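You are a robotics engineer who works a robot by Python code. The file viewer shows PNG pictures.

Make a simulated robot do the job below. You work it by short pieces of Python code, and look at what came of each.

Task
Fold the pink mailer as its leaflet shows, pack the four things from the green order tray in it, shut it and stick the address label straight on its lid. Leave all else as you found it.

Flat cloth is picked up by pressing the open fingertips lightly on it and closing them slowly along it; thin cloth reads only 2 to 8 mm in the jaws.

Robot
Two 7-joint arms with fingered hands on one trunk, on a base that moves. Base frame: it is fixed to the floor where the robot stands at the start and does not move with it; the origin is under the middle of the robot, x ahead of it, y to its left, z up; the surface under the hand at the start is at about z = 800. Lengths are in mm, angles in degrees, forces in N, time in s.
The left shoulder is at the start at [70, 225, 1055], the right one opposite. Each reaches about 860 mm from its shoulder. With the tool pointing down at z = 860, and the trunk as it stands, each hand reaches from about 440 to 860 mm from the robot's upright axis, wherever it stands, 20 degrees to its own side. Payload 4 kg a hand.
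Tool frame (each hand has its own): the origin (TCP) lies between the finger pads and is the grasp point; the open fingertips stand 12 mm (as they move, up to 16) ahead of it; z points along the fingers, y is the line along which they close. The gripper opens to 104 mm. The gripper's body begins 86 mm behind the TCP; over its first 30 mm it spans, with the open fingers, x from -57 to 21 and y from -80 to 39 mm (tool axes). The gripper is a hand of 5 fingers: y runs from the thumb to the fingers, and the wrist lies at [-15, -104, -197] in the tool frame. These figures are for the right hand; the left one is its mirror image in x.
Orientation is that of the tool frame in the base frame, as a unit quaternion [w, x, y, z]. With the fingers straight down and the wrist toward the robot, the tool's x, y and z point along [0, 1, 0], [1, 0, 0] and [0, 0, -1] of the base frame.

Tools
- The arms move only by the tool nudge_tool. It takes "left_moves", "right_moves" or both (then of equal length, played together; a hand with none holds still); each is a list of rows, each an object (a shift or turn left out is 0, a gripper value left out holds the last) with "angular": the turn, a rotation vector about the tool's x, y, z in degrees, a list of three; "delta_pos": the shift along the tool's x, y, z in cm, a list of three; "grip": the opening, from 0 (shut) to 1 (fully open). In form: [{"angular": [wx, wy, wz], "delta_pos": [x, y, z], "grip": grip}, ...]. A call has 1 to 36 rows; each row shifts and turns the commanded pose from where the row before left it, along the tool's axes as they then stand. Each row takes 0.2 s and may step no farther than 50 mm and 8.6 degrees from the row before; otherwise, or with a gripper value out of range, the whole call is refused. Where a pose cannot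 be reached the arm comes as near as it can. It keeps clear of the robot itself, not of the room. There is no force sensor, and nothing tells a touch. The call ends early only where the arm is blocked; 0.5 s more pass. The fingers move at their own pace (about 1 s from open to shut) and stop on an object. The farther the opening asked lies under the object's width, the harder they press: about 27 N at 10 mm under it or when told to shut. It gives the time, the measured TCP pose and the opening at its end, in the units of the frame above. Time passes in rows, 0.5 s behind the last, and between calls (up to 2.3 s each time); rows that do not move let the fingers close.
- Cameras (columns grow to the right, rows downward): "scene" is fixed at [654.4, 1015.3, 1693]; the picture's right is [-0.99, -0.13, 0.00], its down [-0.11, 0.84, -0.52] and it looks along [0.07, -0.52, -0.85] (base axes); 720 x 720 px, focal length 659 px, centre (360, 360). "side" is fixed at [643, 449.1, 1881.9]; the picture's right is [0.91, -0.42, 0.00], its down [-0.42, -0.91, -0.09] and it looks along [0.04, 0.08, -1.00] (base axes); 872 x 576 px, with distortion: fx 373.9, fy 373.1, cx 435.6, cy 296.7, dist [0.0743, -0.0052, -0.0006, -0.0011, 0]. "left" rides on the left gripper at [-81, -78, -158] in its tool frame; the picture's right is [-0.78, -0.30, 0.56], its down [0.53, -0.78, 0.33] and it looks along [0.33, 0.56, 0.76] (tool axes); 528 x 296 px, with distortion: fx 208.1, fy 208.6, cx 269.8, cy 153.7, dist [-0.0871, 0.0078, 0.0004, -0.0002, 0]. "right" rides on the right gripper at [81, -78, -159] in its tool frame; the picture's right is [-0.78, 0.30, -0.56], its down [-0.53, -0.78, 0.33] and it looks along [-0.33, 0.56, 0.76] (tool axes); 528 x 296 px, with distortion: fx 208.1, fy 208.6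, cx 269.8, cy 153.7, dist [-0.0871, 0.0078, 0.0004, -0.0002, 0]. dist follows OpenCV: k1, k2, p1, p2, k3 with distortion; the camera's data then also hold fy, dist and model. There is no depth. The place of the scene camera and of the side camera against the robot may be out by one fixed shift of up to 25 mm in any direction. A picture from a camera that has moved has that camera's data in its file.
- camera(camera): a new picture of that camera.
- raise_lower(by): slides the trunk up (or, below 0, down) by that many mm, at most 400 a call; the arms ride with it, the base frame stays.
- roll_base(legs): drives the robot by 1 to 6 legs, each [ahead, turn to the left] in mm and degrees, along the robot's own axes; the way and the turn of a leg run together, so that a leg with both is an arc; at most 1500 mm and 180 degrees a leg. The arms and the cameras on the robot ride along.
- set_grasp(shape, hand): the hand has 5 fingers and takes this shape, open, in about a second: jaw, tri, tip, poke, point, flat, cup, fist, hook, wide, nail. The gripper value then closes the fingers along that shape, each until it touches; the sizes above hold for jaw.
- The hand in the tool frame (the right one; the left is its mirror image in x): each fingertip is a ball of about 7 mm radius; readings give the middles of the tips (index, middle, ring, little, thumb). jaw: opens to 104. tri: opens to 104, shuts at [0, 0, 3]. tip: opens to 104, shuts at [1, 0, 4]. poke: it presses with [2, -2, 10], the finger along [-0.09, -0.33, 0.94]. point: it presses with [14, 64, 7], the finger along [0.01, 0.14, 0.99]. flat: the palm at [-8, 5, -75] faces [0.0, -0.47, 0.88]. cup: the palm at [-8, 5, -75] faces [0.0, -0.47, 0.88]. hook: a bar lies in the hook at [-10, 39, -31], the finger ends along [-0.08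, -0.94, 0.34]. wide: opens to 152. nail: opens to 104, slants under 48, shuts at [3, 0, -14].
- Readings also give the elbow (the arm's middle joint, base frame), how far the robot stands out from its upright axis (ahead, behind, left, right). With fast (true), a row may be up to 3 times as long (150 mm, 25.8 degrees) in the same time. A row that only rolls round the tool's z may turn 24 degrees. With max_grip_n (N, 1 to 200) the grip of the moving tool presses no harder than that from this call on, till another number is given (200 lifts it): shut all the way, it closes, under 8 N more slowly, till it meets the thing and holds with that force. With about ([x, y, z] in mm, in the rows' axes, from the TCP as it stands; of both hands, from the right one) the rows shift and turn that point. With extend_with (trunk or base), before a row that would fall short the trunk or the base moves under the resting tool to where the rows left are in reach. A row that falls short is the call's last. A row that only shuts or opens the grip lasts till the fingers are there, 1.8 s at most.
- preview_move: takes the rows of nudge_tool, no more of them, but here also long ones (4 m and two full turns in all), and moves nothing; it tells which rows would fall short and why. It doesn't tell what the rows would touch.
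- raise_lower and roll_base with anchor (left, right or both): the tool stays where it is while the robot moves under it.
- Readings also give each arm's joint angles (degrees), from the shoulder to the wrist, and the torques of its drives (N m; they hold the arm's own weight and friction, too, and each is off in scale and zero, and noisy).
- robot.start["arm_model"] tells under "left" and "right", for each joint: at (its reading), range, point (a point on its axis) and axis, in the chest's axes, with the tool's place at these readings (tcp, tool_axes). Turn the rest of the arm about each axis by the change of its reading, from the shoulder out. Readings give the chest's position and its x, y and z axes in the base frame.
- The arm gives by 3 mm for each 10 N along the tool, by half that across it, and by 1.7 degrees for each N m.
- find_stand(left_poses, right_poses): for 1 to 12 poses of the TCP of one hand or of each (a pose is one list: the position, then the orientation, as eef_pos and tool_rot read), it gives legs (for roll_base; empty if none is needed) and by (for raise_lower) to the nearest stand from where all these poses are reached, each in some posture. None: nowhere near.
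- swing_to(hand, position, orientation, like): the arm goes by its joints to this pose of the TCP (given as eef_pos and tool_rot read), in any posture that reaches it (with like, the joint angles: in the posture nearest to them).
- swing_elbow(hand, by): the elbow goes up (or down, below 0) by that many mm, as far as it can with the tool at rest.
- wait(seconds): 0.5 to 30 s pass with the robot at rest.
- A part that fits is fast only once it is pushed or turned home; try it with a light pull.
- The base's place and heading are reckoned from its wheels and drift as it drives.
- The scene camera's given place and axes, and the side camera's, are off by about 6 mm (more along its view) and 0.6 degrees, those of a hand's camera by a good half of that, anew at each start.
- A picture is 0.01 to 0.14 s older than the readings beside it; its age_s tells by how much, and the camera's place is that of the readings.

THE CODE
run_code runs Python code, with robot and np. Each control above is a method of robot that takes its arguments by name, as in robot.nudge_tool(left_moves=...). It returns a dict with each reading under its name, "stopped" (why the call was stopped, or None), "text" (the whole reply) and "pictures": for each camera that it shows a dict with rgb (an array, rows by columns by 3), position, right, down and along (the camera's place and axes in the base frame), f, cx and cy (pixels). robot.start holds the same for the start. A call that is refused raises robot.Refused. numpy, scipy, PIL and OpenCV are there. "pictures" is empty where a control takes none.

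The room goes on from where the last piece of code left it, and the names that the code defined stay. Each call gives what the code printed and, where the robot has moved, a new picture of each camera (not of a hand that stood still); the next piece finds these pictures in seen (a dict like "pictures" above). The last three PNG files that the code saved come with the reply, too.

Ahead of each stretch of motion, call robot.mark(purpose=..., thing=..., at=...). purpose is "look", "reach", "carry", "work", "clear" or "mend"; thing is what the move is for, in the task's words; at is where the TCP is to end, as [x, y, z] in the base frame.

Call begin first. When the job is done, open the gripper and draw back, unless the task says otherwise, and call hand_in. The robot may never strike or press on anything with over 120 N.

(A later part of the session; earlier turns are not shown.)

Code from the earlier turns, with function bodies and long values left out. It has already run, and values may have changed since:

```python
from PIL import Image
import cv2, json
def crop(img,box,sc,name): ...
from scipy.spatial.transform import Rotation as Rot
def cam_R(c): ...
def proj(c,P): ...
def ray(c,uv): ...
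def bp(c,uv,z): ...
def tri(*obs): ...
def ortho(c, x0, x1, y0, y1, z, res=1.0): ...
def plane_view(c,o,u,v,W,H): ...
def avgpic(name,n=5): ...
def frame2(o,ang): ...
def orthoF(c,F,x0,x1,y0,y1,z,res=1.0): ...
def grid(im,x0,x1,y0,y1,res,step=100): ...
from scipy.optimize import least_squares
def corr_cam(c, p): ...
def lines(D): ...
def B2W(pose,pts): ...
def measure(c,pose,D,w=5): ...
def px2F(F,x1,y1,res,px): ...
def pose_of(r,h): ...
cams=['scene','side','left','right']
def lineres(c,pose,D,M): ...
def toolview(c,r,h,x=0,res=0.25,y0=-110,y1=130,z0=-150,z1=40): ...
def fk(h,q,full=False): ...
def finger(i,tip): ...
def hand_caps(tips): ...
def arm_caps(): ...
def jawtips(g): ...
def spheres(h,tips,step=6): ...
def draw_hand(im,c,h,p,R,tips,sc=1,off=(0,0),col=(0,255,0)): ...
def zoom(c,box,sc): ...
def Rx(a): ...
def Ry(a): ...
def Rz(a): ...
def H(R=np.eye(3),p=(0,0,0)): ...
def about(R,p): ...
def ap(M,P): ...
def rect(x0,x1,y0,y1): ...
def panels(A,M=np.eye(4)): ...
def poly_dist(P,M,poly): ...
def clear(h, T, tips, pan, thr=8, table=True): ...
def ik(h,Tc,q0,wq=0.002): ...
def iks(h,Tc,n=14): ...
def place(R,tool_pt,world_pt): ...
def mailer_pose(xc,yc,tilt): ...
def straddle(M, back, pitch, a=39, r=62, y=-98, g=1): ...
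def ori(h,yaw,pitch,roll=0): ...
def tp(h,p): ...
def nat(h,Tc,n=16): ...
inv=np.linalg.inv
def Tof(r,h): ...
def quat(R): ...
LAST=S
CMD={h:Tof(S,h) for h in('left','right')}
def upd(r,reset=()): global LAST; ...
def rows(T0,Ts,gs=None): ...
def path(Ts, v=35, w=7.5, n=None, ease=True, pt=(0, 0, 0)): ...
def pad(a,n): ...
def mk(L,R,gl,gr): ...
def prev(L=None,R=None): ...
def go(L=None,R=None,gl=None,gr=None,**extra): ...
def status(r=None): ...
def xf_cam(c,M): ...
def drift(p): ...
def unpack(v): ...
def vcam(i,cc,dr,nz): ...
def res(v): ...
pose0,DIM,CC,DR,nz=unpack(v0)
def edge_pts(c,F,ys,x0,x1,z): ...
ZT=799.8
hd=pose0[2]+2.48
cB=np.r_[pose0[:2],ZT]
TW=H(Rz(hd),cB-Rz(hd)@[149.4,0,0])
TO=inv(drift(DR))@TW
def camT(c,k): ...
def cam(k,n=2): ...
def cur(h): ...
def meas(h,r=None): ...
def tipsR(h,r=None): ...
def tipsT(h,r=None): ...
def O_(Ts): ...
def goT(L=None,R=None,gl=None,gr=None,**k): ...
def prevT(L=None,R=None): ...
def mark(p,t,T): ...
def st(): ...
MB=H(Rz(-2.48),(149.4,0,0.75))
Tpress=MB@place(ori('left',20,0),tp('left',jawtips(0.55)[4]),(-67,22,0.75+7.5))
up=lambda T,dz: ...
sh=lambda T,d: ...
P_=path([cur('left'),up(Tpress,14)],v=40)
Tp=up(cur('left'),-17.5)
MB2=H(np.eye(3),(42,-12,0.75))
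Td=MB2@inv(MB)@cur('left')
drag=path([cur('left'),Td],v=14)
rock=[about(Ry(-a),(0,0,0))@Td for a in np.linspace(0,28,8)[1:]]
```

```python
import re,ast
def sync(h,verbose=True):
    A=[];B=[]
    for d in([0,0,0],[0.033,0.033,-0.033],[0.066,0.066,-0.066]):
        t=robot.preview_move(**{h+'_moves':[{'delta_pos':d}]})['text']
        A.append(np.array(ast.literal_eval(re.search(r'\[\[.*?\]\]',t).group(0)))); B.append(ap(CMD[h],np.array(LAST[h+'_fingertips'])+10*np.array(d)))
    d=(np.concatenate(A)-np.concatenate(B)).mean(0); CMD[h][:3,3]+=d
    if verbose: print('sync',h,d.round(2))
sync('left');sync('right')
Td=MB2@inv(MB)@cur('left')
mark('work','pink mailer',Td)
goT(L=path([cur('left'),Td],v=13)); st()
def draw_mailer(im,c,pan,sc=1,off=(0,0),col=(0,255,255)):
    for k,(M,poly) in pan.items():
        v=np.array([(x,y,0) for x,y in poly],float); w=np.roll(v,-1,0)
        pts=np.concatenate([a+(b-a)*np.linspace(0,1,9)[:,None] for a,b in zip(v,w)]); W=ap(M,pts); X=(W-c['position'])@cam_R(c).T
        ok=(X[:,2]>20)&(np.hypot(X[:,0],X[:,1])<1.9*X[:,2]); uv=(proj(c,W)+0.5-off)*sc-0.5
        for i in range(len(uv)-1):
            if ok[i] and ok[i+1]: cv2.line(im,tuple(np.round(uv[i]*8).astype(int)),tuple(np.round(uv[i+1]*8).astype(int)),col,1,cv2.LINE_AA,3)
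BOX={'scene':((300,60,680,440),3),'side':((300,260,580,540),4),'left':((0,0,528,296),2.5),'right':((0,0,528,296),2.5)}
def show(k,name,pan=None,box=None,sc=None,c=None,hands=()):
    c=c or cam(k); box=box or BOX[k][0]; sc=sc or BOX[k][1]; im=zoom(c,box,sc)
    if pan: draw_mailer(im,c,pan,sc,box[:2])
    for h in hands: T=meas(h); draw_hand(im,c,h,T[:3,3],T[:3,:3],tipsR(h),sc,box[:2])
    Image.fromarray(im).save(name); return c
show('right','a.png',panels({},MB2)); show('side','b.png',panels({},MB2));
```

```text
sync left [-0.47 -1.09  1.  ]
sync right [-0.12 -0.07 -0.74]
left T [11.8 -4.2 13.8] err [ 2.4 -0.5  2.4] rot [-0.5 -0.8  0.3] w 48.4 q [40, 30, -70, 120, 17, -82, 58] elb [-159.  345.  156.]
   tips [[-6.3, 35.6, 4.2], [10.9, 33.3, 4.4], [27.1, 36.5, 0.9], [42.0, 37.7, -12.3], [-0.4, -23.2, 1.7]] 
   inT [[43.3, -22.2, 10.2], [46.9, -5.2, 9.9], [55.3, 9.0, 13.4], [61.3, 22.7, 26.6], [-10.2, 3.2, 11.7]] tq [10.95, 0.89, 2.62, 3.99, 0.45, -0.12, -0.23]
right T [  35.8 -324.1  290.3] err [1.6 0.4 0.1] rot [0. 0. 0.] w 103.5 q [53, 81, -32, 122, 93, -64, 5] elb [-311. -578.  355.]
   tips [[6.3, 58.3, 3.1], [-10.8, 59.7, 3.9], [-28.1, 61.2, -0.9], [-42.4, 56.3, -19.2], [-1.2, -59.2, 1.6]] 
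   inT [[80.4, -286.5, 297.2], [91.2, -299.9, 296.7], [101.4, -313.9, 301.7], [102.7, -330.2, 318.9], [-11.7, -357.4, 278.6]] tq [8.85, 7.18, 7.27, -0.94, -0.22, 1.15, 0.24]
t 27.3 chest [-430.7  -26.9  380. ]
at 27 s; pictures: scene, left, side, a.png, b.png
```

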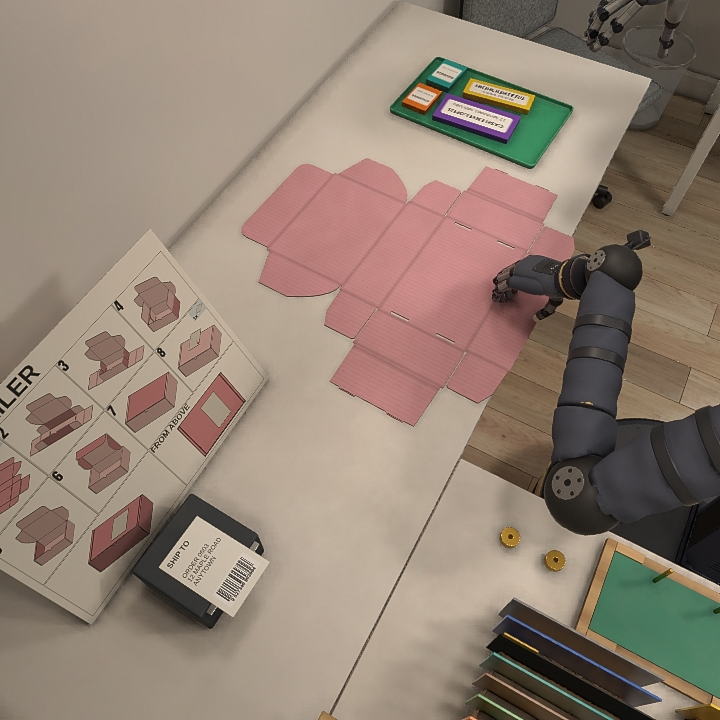

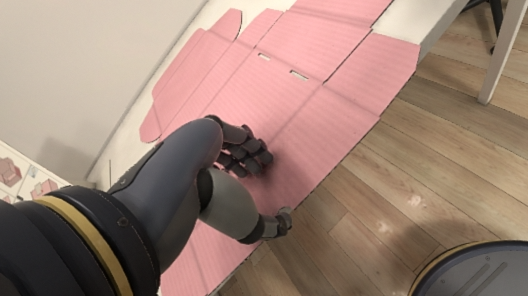

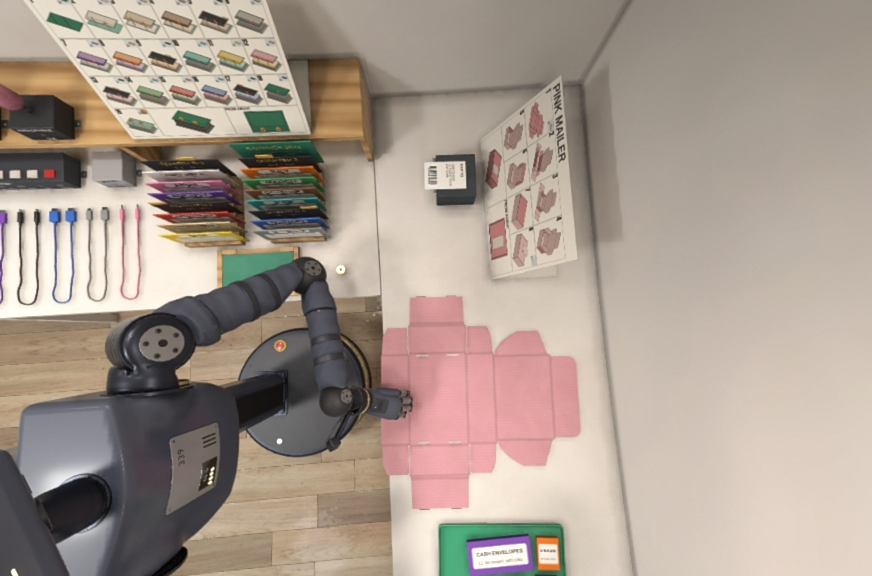

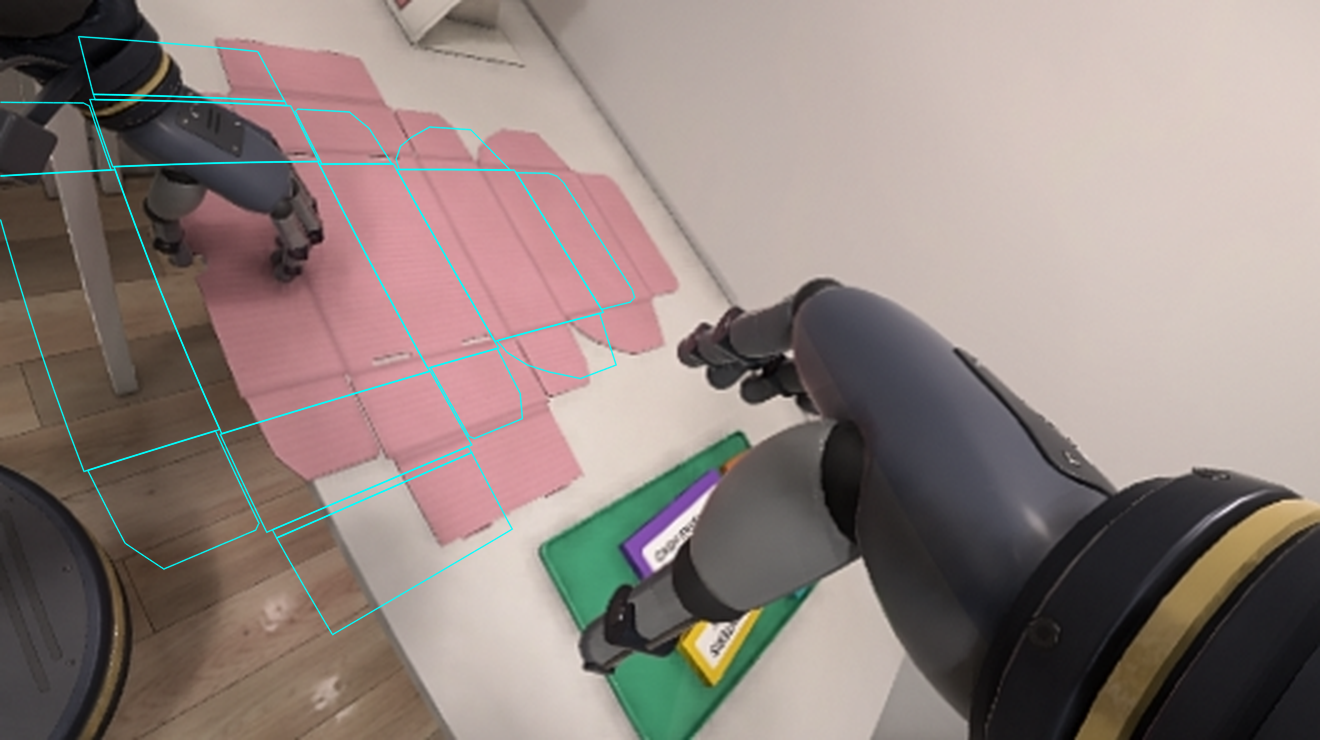

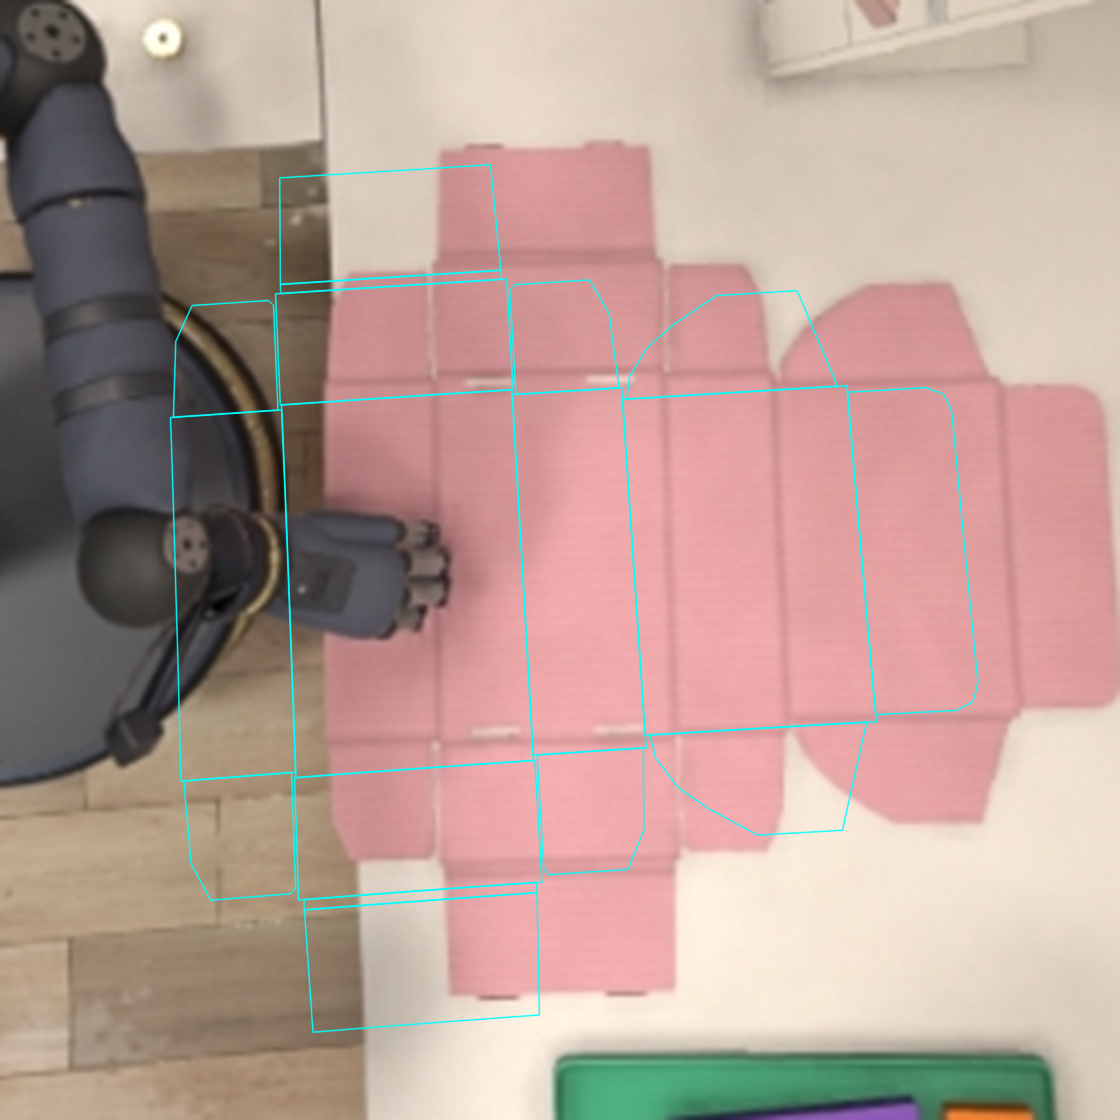

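```python
def fit_flat(cs,M0,zt=1.5):
    a=np.degrees(np.arctan2(M0[1,0],M0[0,0])); p=np.array([M0[0,3],M0[1,3],a])
    for w in(6,3):
        Ms=[measure(c,[*p,zt],DIM,w) for c in cs]
        s=least_squares(lambda p:np.concatenate([lineres(c,[*p,zt],DIM,m) for c,m in zip(cs,Ms) if m]),p,loss='soft_l1'); p=s.x
    return p,[len(m) for m in Ms]
for ks in(['scene'],['side'],['right'],['left']):
    p,n=fit_flat([cam(k) for k in ks],sh(MB,(-3,0,0))); print(ks,p.round(2),n)
p,n=fit_flat([cam(k) for k in cams],sh(MB,(-3,0,0))); MB=H(Rz(p[2]),(p[0],p[1],0.75)); print(p)
mark('reach','front wall of the mailer',H(p=(-130,-140,20)))
upd(robot.set_grasp(shape='flat',hand='right')); st()
show('scene','a.png',box=(560,0,720,120),sc=6,hands=['right']); show('right','b.png');
```

```text
['scene'] [ 1.4593e+02 -1.1000e-01 -2.4100e+00] [52]
['side'] [145.82  -0.82  -2.35] [54]
['right'] [146.58   0.71  -2.19] [49]
['left'] [144.01   0.25  -2.34] [33]
[ 1.45840280e+02 -1.44528027e-02 -2.40847506e+00]
left T [10.2 -3.4 14.9] err [0.8 0.3 3.5] rot [-0.4 -0.9  0.3] w 57.2 q [40, 30, -70, 120, 17, -82, 58] elb [-164.  346.  158.]
   tips [[-6.3, 35.6, 4.2], [10.4, 34.8, 3.6], [27.1, 36.5, 0.9], [42.0, 37.7, -12.3], [0.2, -36.4, 3.1]] 
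   inT [[41.6, -21.3, 11.3], [46.5, -5.3, 11.9], [53.7, 9.9, 14.6], [59.6, 23.6, 27.8], [-24.0, 9.0, 11.2]] tq [12.06, 0.52, 3.18, 3.6, 0.11, 0.15, -0.2]
right T [  35.4 -323.7  290.6] err [1.2 0.8 0.4] rot [0. 0. 0.] w 0.1 q [53, 81, -32, 122, 93, -64, 5] elb [-311. -578.  355.]
   tips [[11.1, 92.5, -21.2], [-10.9, 103.9, -16.7], [-32.7, 94.5, -20.4], [-53.2, 72.2, -31.7], [49.3, 51.9, -46.0]] 
   inT [[101.9, -265.7, 327.3], [124.1, -277.3, 324.9], [128.0, -300.9, 326.9], [119.6, -331.2, 334.2], [43.9, -258.6, 344.8]] tq [9.12, 6.74, 7.28, -1.18, -0.22, 1.25, 0.24]
t 28.4 chest [-431.2  -26.5  380. ]
at 28 s; pictures: scene, right, side, a.png, b.png
```

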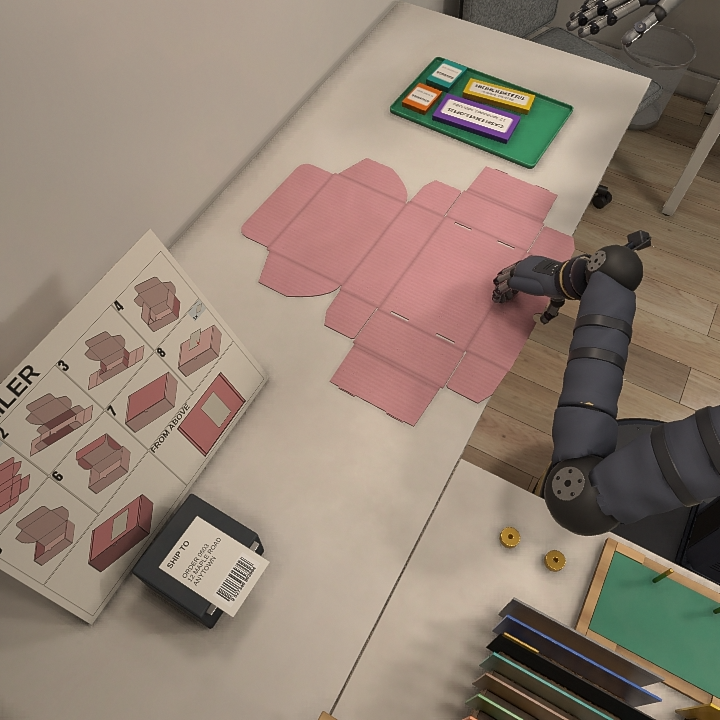

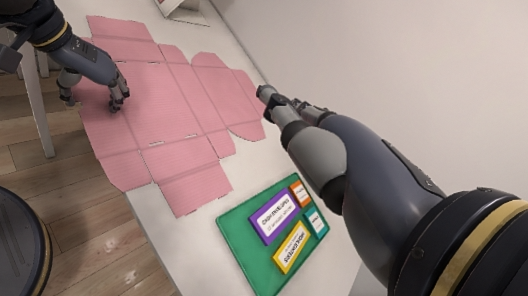

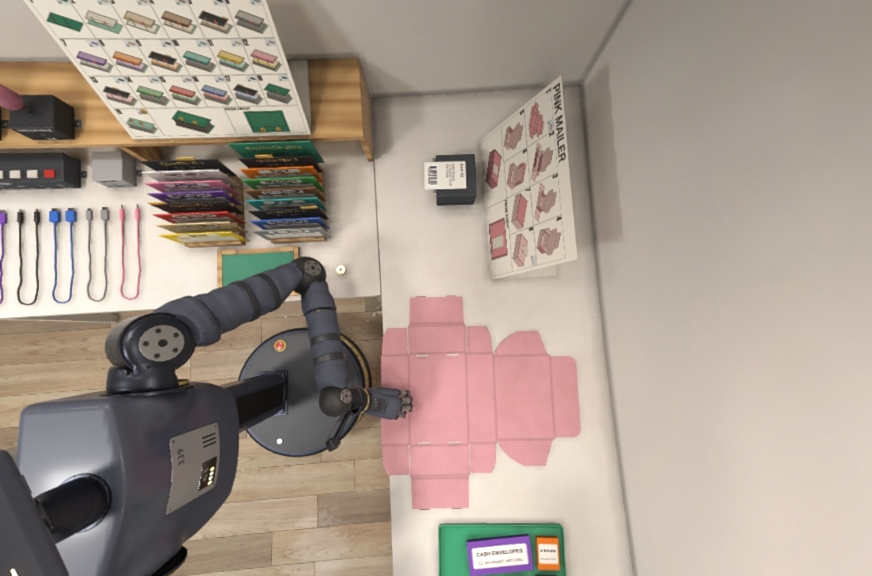

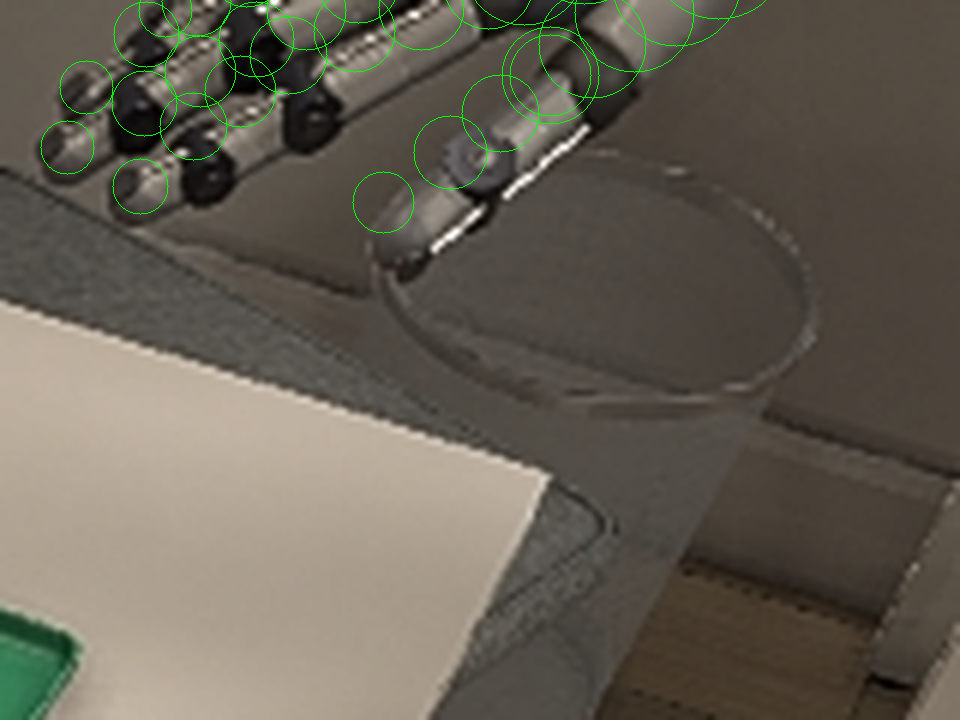

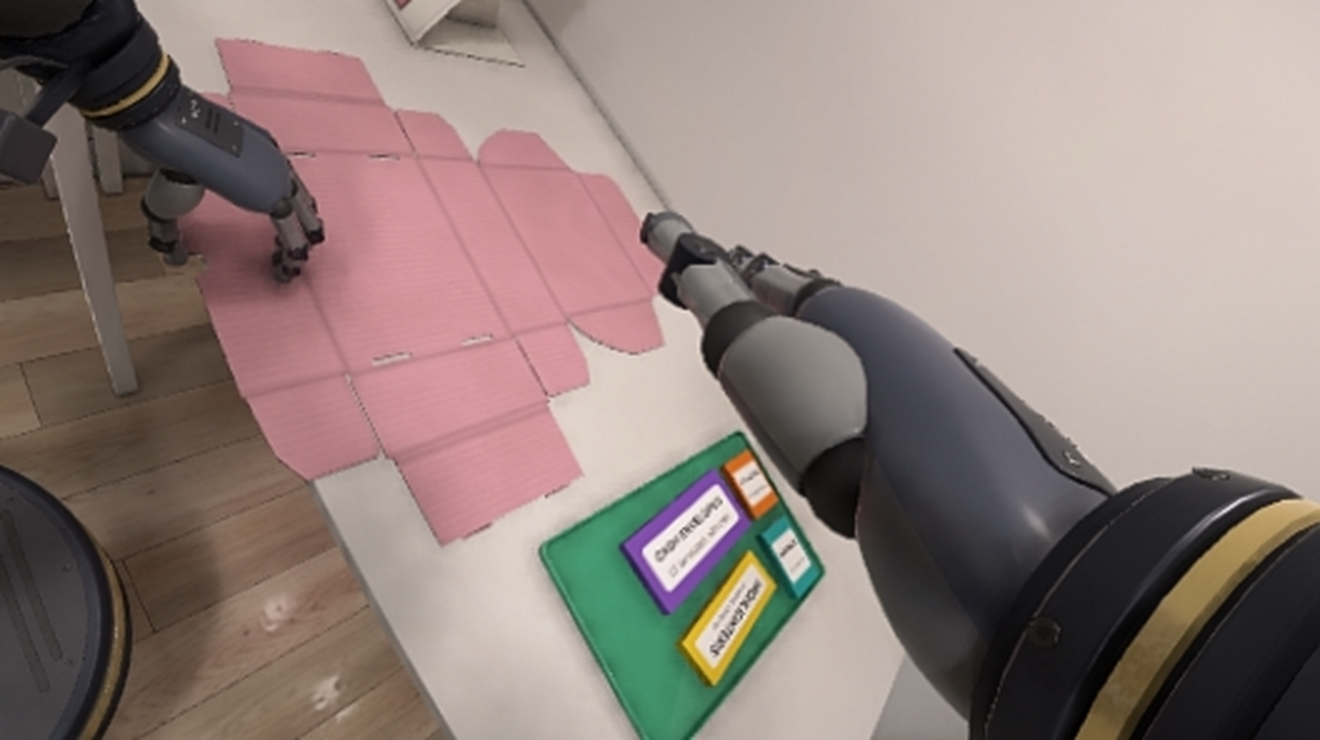

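```python
LEN=np.array([[46,23.5,16.5],[50,28,19],[46,25.5,18],[35,19,15]],float)
FLAT=np.array([[11,92.8,-21],[-11,104,-17],[-32.7,94.5,-20.4],[-53.2,72.2,-31.7],[49.3,51.9,-46]])
J55=np.array([[6,35.3,4],[-10.8,35,4.2],[-27.1,36.5,0.9],[-42,37.7,-12.3],[0,-36.8,3.5]])
def wallpt(th,r,off=9.3): # outer-side point of front wall (B frame): returns x,z
    t=np.radians(th); return -81.5-r*np.cos(t)-off*np.sin(t), r*np.sin(t)-off*np.cos(t)
Rf=ori('right',20,22)
T0=place(Rf,FLAT[1],(-12.5,-78,-17))
def frontT(th,r,M=None,y=-78):
    x,z=wallpt(th,r); return place(Rf,FLAT[1],ap(MB if M is None else M,(x,y,z)))
Th=MB@H(ori('left',70,0),(12,15,11.3-0.75))
print('start',clear('right',T0,FLAT,panels({},MB),12))
for th,r in[(15,72),(30,65),(60,60),(90,60),(115,60),(130,60)]:
    print(th,ap(frontT(th,r),FLAT[1]).round(1),clear('right',frontT(th,r),FLAT,panels({'front':th},MB),6),'| L',clear('left',Th,J55,{k:v for k,v in panels({'front':th},MB).items() if k!='base'},15,False))
PL=path([cur('left'),up(cur('left'),16),up(Th,20),up(Th,7)],v=25)+path([up(Th,7),Th],n=2)
PR=path([cur('right'),place(ori('right',28,18),FLAT[1],(-55,-170,90)),sh(T0,(-28,-10,4)),T0],v=38,pt=FLAT[1])
print([clear('right',T,FLAT,panels({},MB),8) for T in PR])
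prevT(L=PL,R=PR+[frontT(th,60) for th in(30,60,90,120)])
```

```text
start front/M2:6.8 front/M3:5.7 front/R2:5.7 front/R3:5.7 feR/R2:9.6 feR/R3:9.6 table/M3:5.5 table/R3:7.6
15 [-10.8 -71.5  10.4] front/M2:4.4 front/M3:0.1 front/R2:3.4 front/R3:-0.1 | L 
30 [  0.2 -72.   25.2] front/M2:3.2 front/M3:1.4 front/R2:2.2 front/R3:1.8 | L 
60 [ 23.1 -72.9  48.1] front/M3:1.3 front/R3:2.4 | L 
90 [ 51.8 -74.1  60.8] front/M3:1.2 front/R3:2.3 | L 
115 [ 78.  -75.2  59.1] front/M3:1.3 front/R3:2.1 | L 
130 [ 92.5 -75.8  52.7] front/M3:1.3 front/R3:1.9 | L front/T1:13.9
['', '', '', '', '', '', '', '', '', '', '', '', '', 'front/M2:6.8 front/M3:5.7 front/R2:5.7 front/R3:5.7 table/M3:5.5 table/R3:7.6']
18 rows: right hand would fall short: row 4, 5, 6, 7, 8, 9, 10, 11, 12, 13 (row 4: joint 4 at its end (1 is at the shoulder); short by 35.0 mm and 1.0 degrees; another posture of the arm reaches the last pose; with extend_with the robot looks for a place from which the rows are in reach)
left fingertips at the last pose, as now bent (base frame): [[576.0, 268.0, 807.0], [593.0, 268.0, 807.0], [609.0, 265.0, 811.0], [624.0, 263.0, 823.0], [587.0, 340.0, 808.0]]
right fingertips at the last pose, as now bent (base frame): [[471.0, 269.0, 857.0], [482.0, 247.0, 858.0], [473.0, 226.0, 857.0], [446.0, 206.0, 859.0], [425.0, 308.0, 865.0]]
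at 28 s; pictures: scene, side
```

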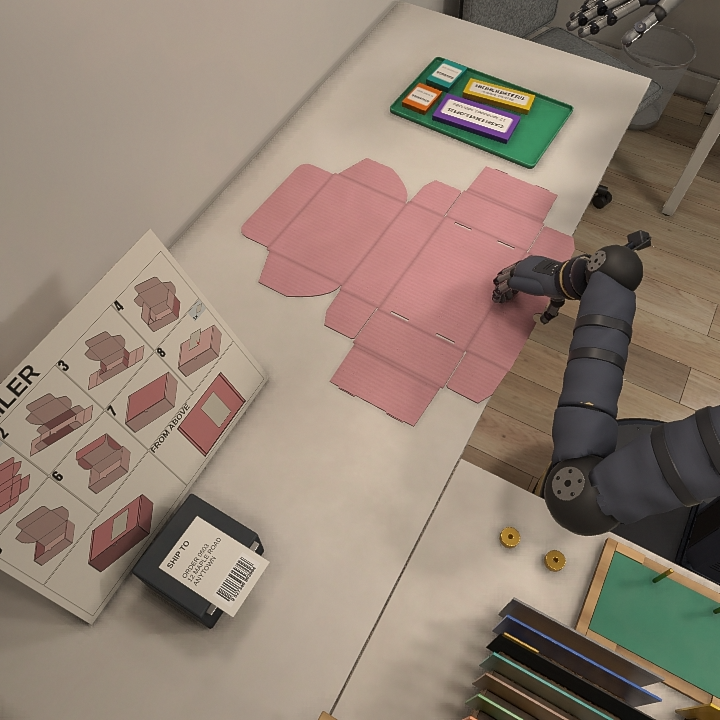

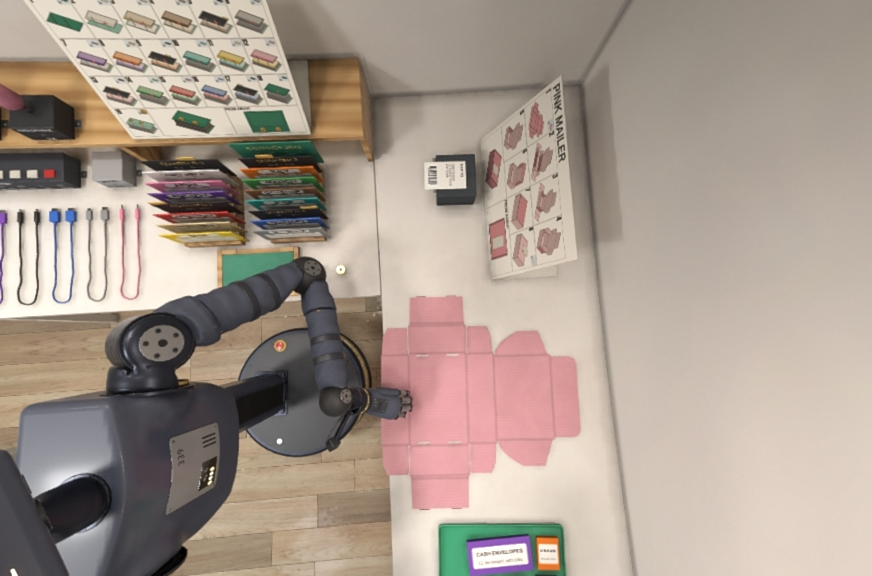

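```python
def wd(h,Ts):
    c=ap(inv(TO),LAST['chest position']); s=c+[70,225 if h=='left' else -225,0]
    return [int(np.linalg.norm(ap(T,tp(h,[-15,-104,-197]))-s)) for T in Ts]
PR=path([cur('right'),place(ori('right',38,28),FLAT[1],(40,-235,130)),place(ori('right',28,28),FLAT[1],(-32,-140,25)),sh(T0,(-20,-10,0)),T0],v=38,pt=FLAT[1])
print(wd('right',PR),[clear('right',T,FLAT,panels({},MB),8) for T in PR])
arc=[frontT(th,r) for th,r in[(15,72),(25,67),(35,63),(45,61),(60,60),(75,60),(90,60),(105,60),(120,60)]]
print(wd('right',arc))
prevT(L=PL,R=PR+arc)
```

```text
[332, 313, 301, 296, 296, 303, 305, 297, 292, 296, 309, 322, 329, 335] ['', '', '', '', '', '', '', '', '', '', '', 'front/M3:7.1', '', 'front/M2:6.8 front/M3:5.7 front/R2:5.7 front/R3:5.7 table/M3:5.5 table/R3:7.6']
[312, 306, 301, 297, 293, 293, 298, 307, 319]
23 rows: every row is in reach
left fingertips at the last pose, as now bent (base frame): [[576.0, 268.0, 807.0], [593.0, 268.0, 807.0], [609.0, 265.0, 811.0], [624.0, 263.0, 823.0], [587.0, 340.0, 808.0]]
right fingertips at the last pose, as now bent (base frame): [[471.0, 269.0, 857.0], [482.0, 247.0, 858.0], [472.0, 226.0, 857.0], [446.0, 206.0, 859.0], [425.0, 309.0, 865.0]]
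at 28 s; pictures: scene, side
```

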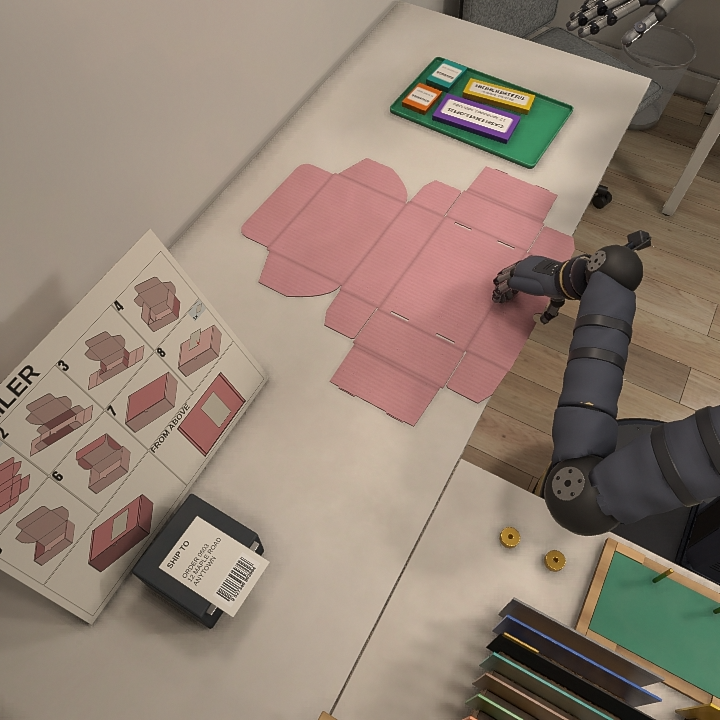

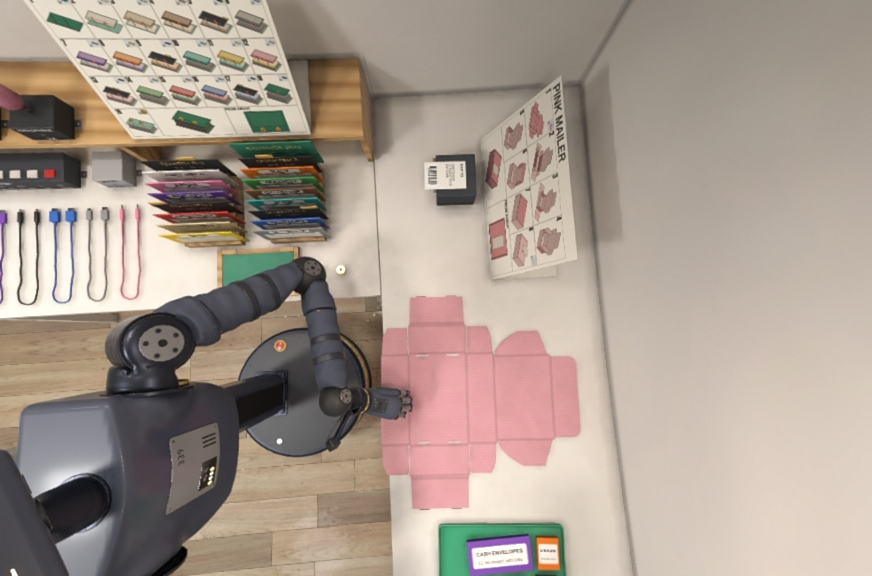

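```python
PR=path([cur('right'),place(ori('right',38,28),FLAT[1],(40,-235,135)),place(ori('right',28,28),FLAT[1],(-38,-145,35)),sh(T0,(-24,-12,0)),T0],v=36,pt=FLAT[1])
print([clear('right',T,FLAT,panels({},MB),8) for T in PR])
mark('reach','front wall of the mailer',T0)
goT(L=PL,R=PR); st()
show('right','a.png',panels({},MB)); show('scene','b.png',panels({},MB),hands=['right']);
```

```text
['', '', '', '', '', '', '', '', '', '', '', '', '', '', 'front/M2:6.8 front/M3:5.7 front/R2:5.7 front/R3:5.7 table/M3:5.5 table/R3:7.6']
left T [159.   13.8  16.1] err [ 0.6 -0.7  4.8] rot [-0.4 -0.  -0.1] w 57.6 q [59, 26, -69, 75, 82, -56, -35] elb [-89. 326. 226.]
   tips [[-5.8, 35.6, 4.8], [10.9, 35.9, 3.6], [27.1, 36.5, 0.9], [42.0, 37.7, -12.3], [-0.7, -37.2, 2.4]] 
   inT [[164.2, -22.0, 11.5], [180.2, -17.2, 12.7], [195.8, -12.9, 15.4], [210.4, -9.5, 28.6], [147.2, 49.0, 13.5]] tq [19.2, 0.47, 5.56, 2.55, -0.15, 0.54, -0.2]
right T [-99.2 -96.9 -69.8] err [1.7 1.6 1.9] rot [-0.1 -0.1  0.1] w 0.1 q [42, 41, -116, 124, -37, -75, 101] elb [-198. -456.  181.]
   tips [[11.1, 92.5, -21.2], [-9.8, 105.7, -20.2], [-32.7, 94.5, -20.4], [-53.8, 73.8, -33.6], [40.9, 57.0, -46.8]] 
   inT [[-30.0, -59.6, -15.5], [-11.0, -74.9, -11.4], [-12.9, -100.0, -15.4], [-28.3, -128.1, -10.9], [-80.2, -46.2, -5.1]] tq [8.12, 2.79, 3.73, 5.31, -1.3, -0.09, 0.24]
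t 32.7 chest [-430.9  -26.1  380.8]
at 33 s; pictures: scene, right, left, side, a.png, b.png
```

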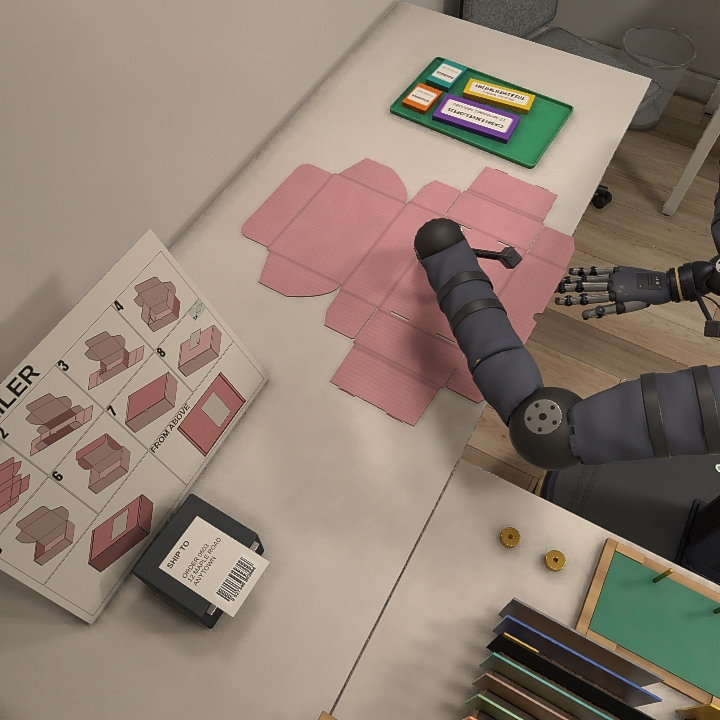

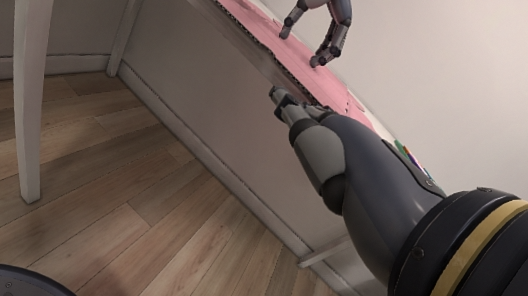

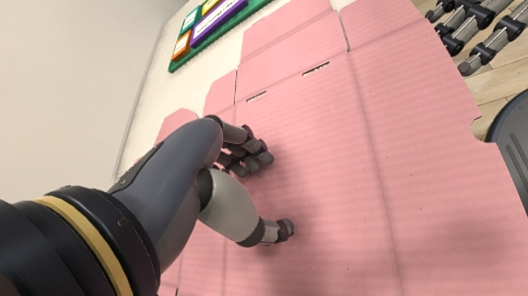

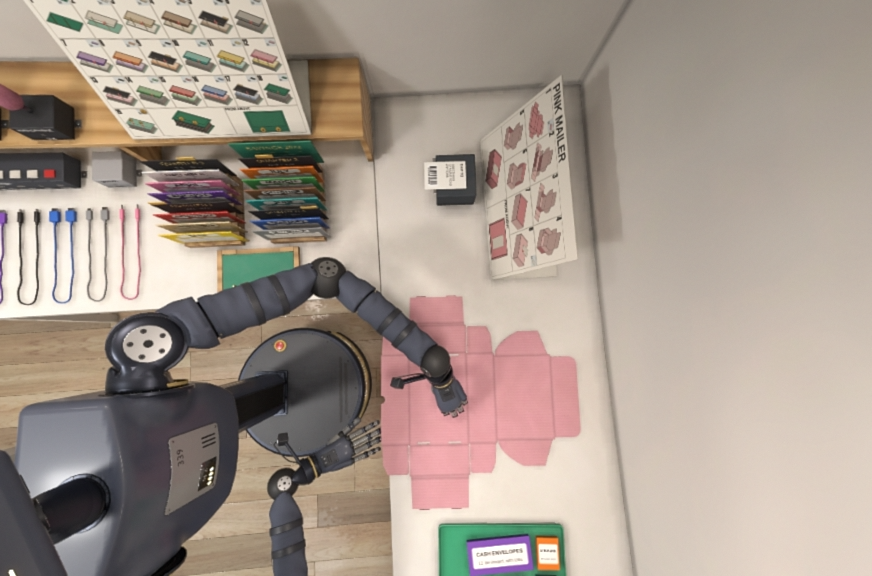

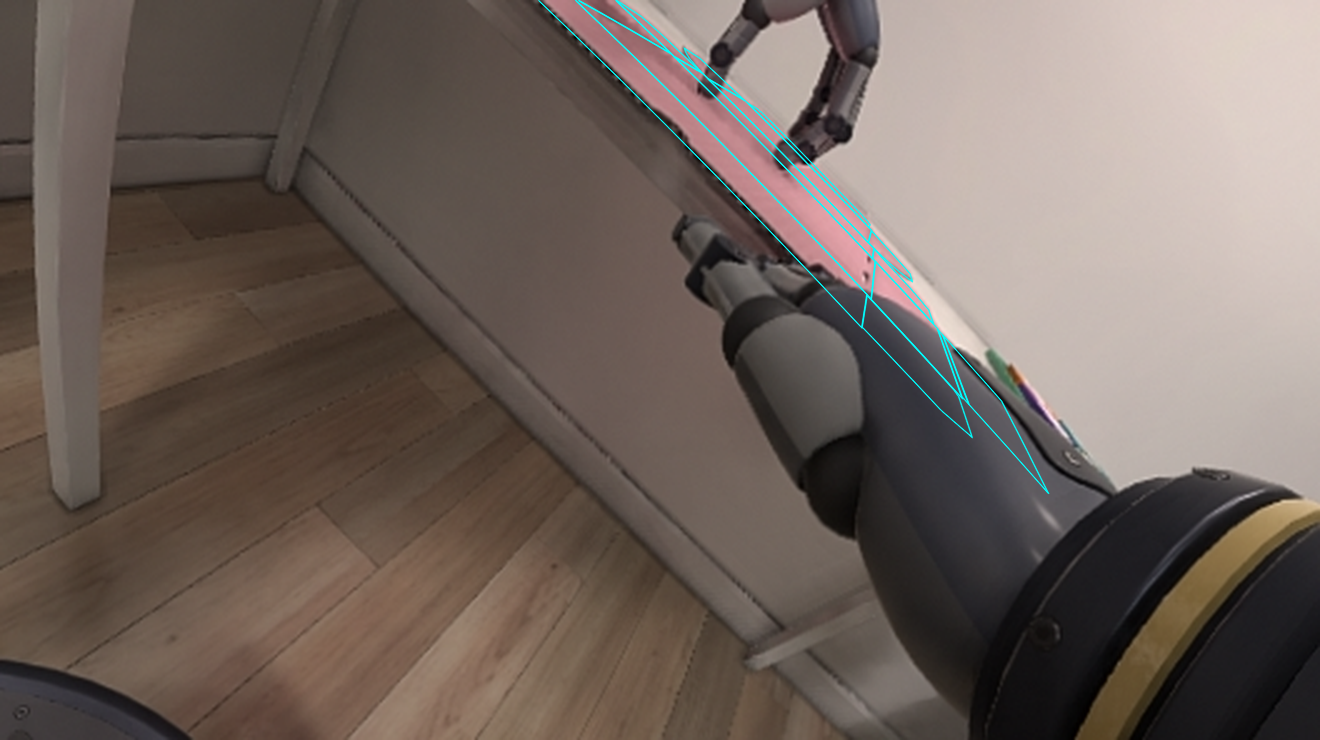

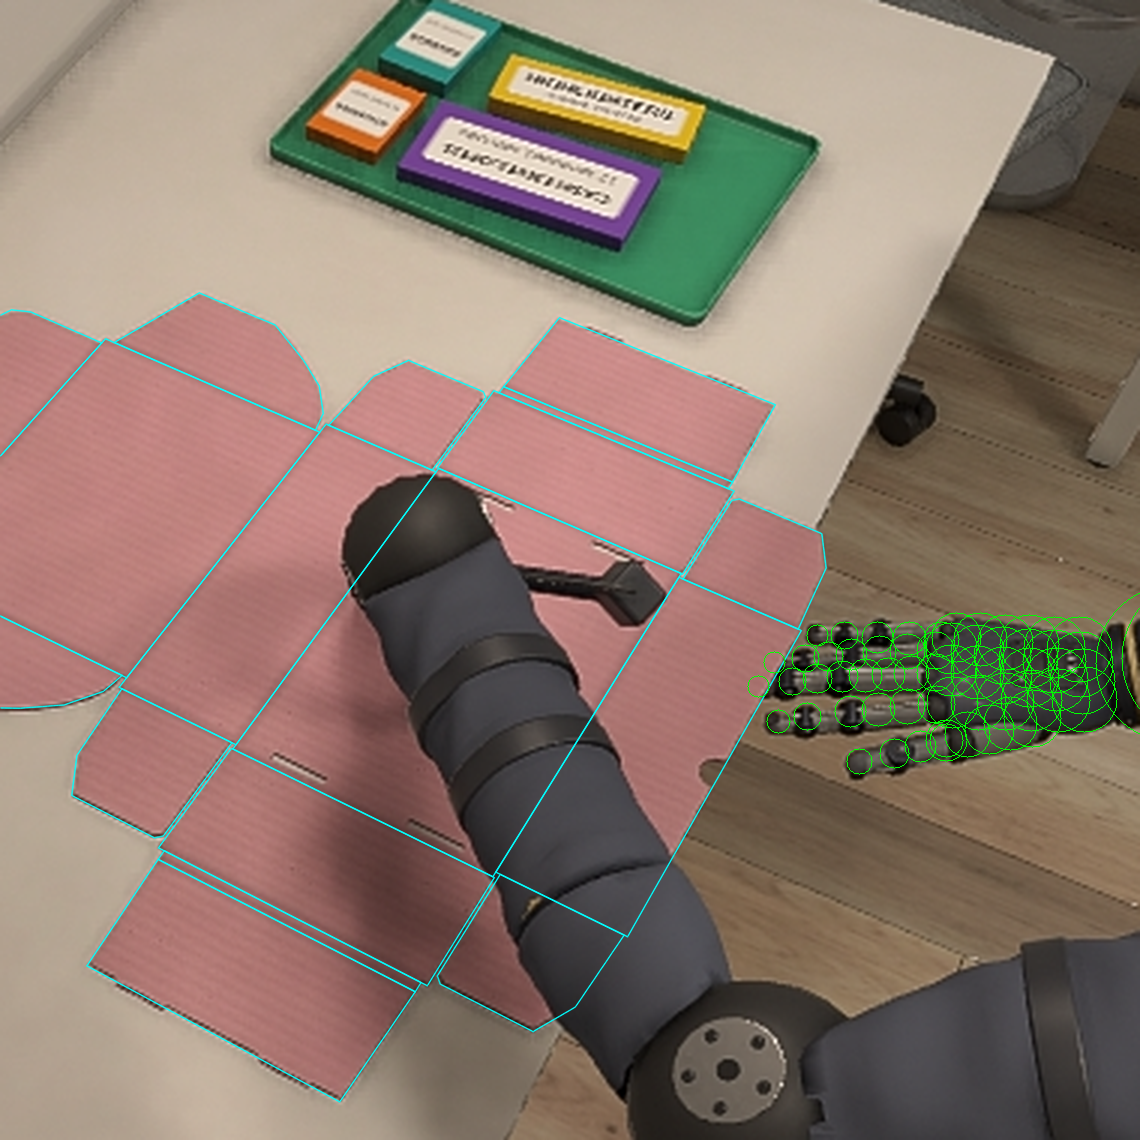

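```python
FLAT=np.array([[11,92.8,-21],[-9.8,105.7,-20.2],[-32.7,94.5,-20.4],[-53.8,73.8,-33.6],[40.9,57,-46.8]])
MB[2,3]=2.0
c0=cur('right')
arc=[up(c0,6),up(c0,16),up(c0,26)]+[frontT(th,r,y=-82) for th,r in[(21,69),(30,64),(41,61),(53,60),(65,60),(77,60),(86,60),(90,60)]]
print([ap(T,FLAT[1]).round().tolist() for T in arc])
mark('work','front wall of the mailer',arc[-1])
goT(R=arc); st()
show('left','a.png',panels({'front':90},MB)); show('scene','b.png',panels({'front':90},MB));
```

```text
[[-13.0, -77.0, -7.0], [-13.0, -77.0, 3.0], [-13.0, -77.0, 13.0], [-7.0, -76.0, 18.0], [1.0, -76.0, 26.0], [9.0, -76.0, 35.0], [17.0, -77.0, 44.0], [27.0, -77.0, 52.0], [38.0, -78.0, 58.0], [48.0, -78.0, 61.0], [52.0, -78.0, 62.0]]
left T [159.8  13.9  15.1] err [ 1.4 -0.6  3.8] rot [-0.1 -0.1 -0.1] w 59.2 q [59, 26, -69, 75, 82, -56, -34] elb [-90. 324. 230.]
   tips [[-5.8, 35.6, 4.8], [10.9, 35.9, 3.6], [27.1, 36.5, 0.9], [42.0, 37.7, -12.3], [-3.0, -38.0, 2.5]] 
   inT [[165.0, -21.8, 10.4], [181.0, -17.1, 11.6], [196.7, -12.8, 14.3], [211.2, -9.4, 27.6], [145.5, 49.2, 12.5]] tq [18.88, 1.0, 5.03, 3.08, 0.05, 0.13, -0.08]
right T [ -36.8 -100.7    2.3] err [-0.1 -0.8 -1.4] rot [-0.   0.3 -0.1] w 0.1 q [54, 44, -109, 131, -20, -72, 94] elb [-168. -472.  227.]
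   tips [[10.6, 94.0, -21.8], [-10.4, 106.8, -21.8], [-32.7, 94.5, -20.4], [-54.7, 76.5, -37.0], [40.0, 57.8, -46.5]] 
   inT [[34.2, -63.8, 57.3], [52.5, -79.5, 62.0], [49.9, -104.2, 56.1], [35.9, -132.6, 64.8], [-16.0, -50.7, 66.9]] tq [12.66, 1.97, 7.01, 4.6, -2.08, 0.2, 0.26]
t 35.4 chest [-430.9  -26.3  380.2]
at 35 s; pictures: scene, right, side, a.png, b.png
```

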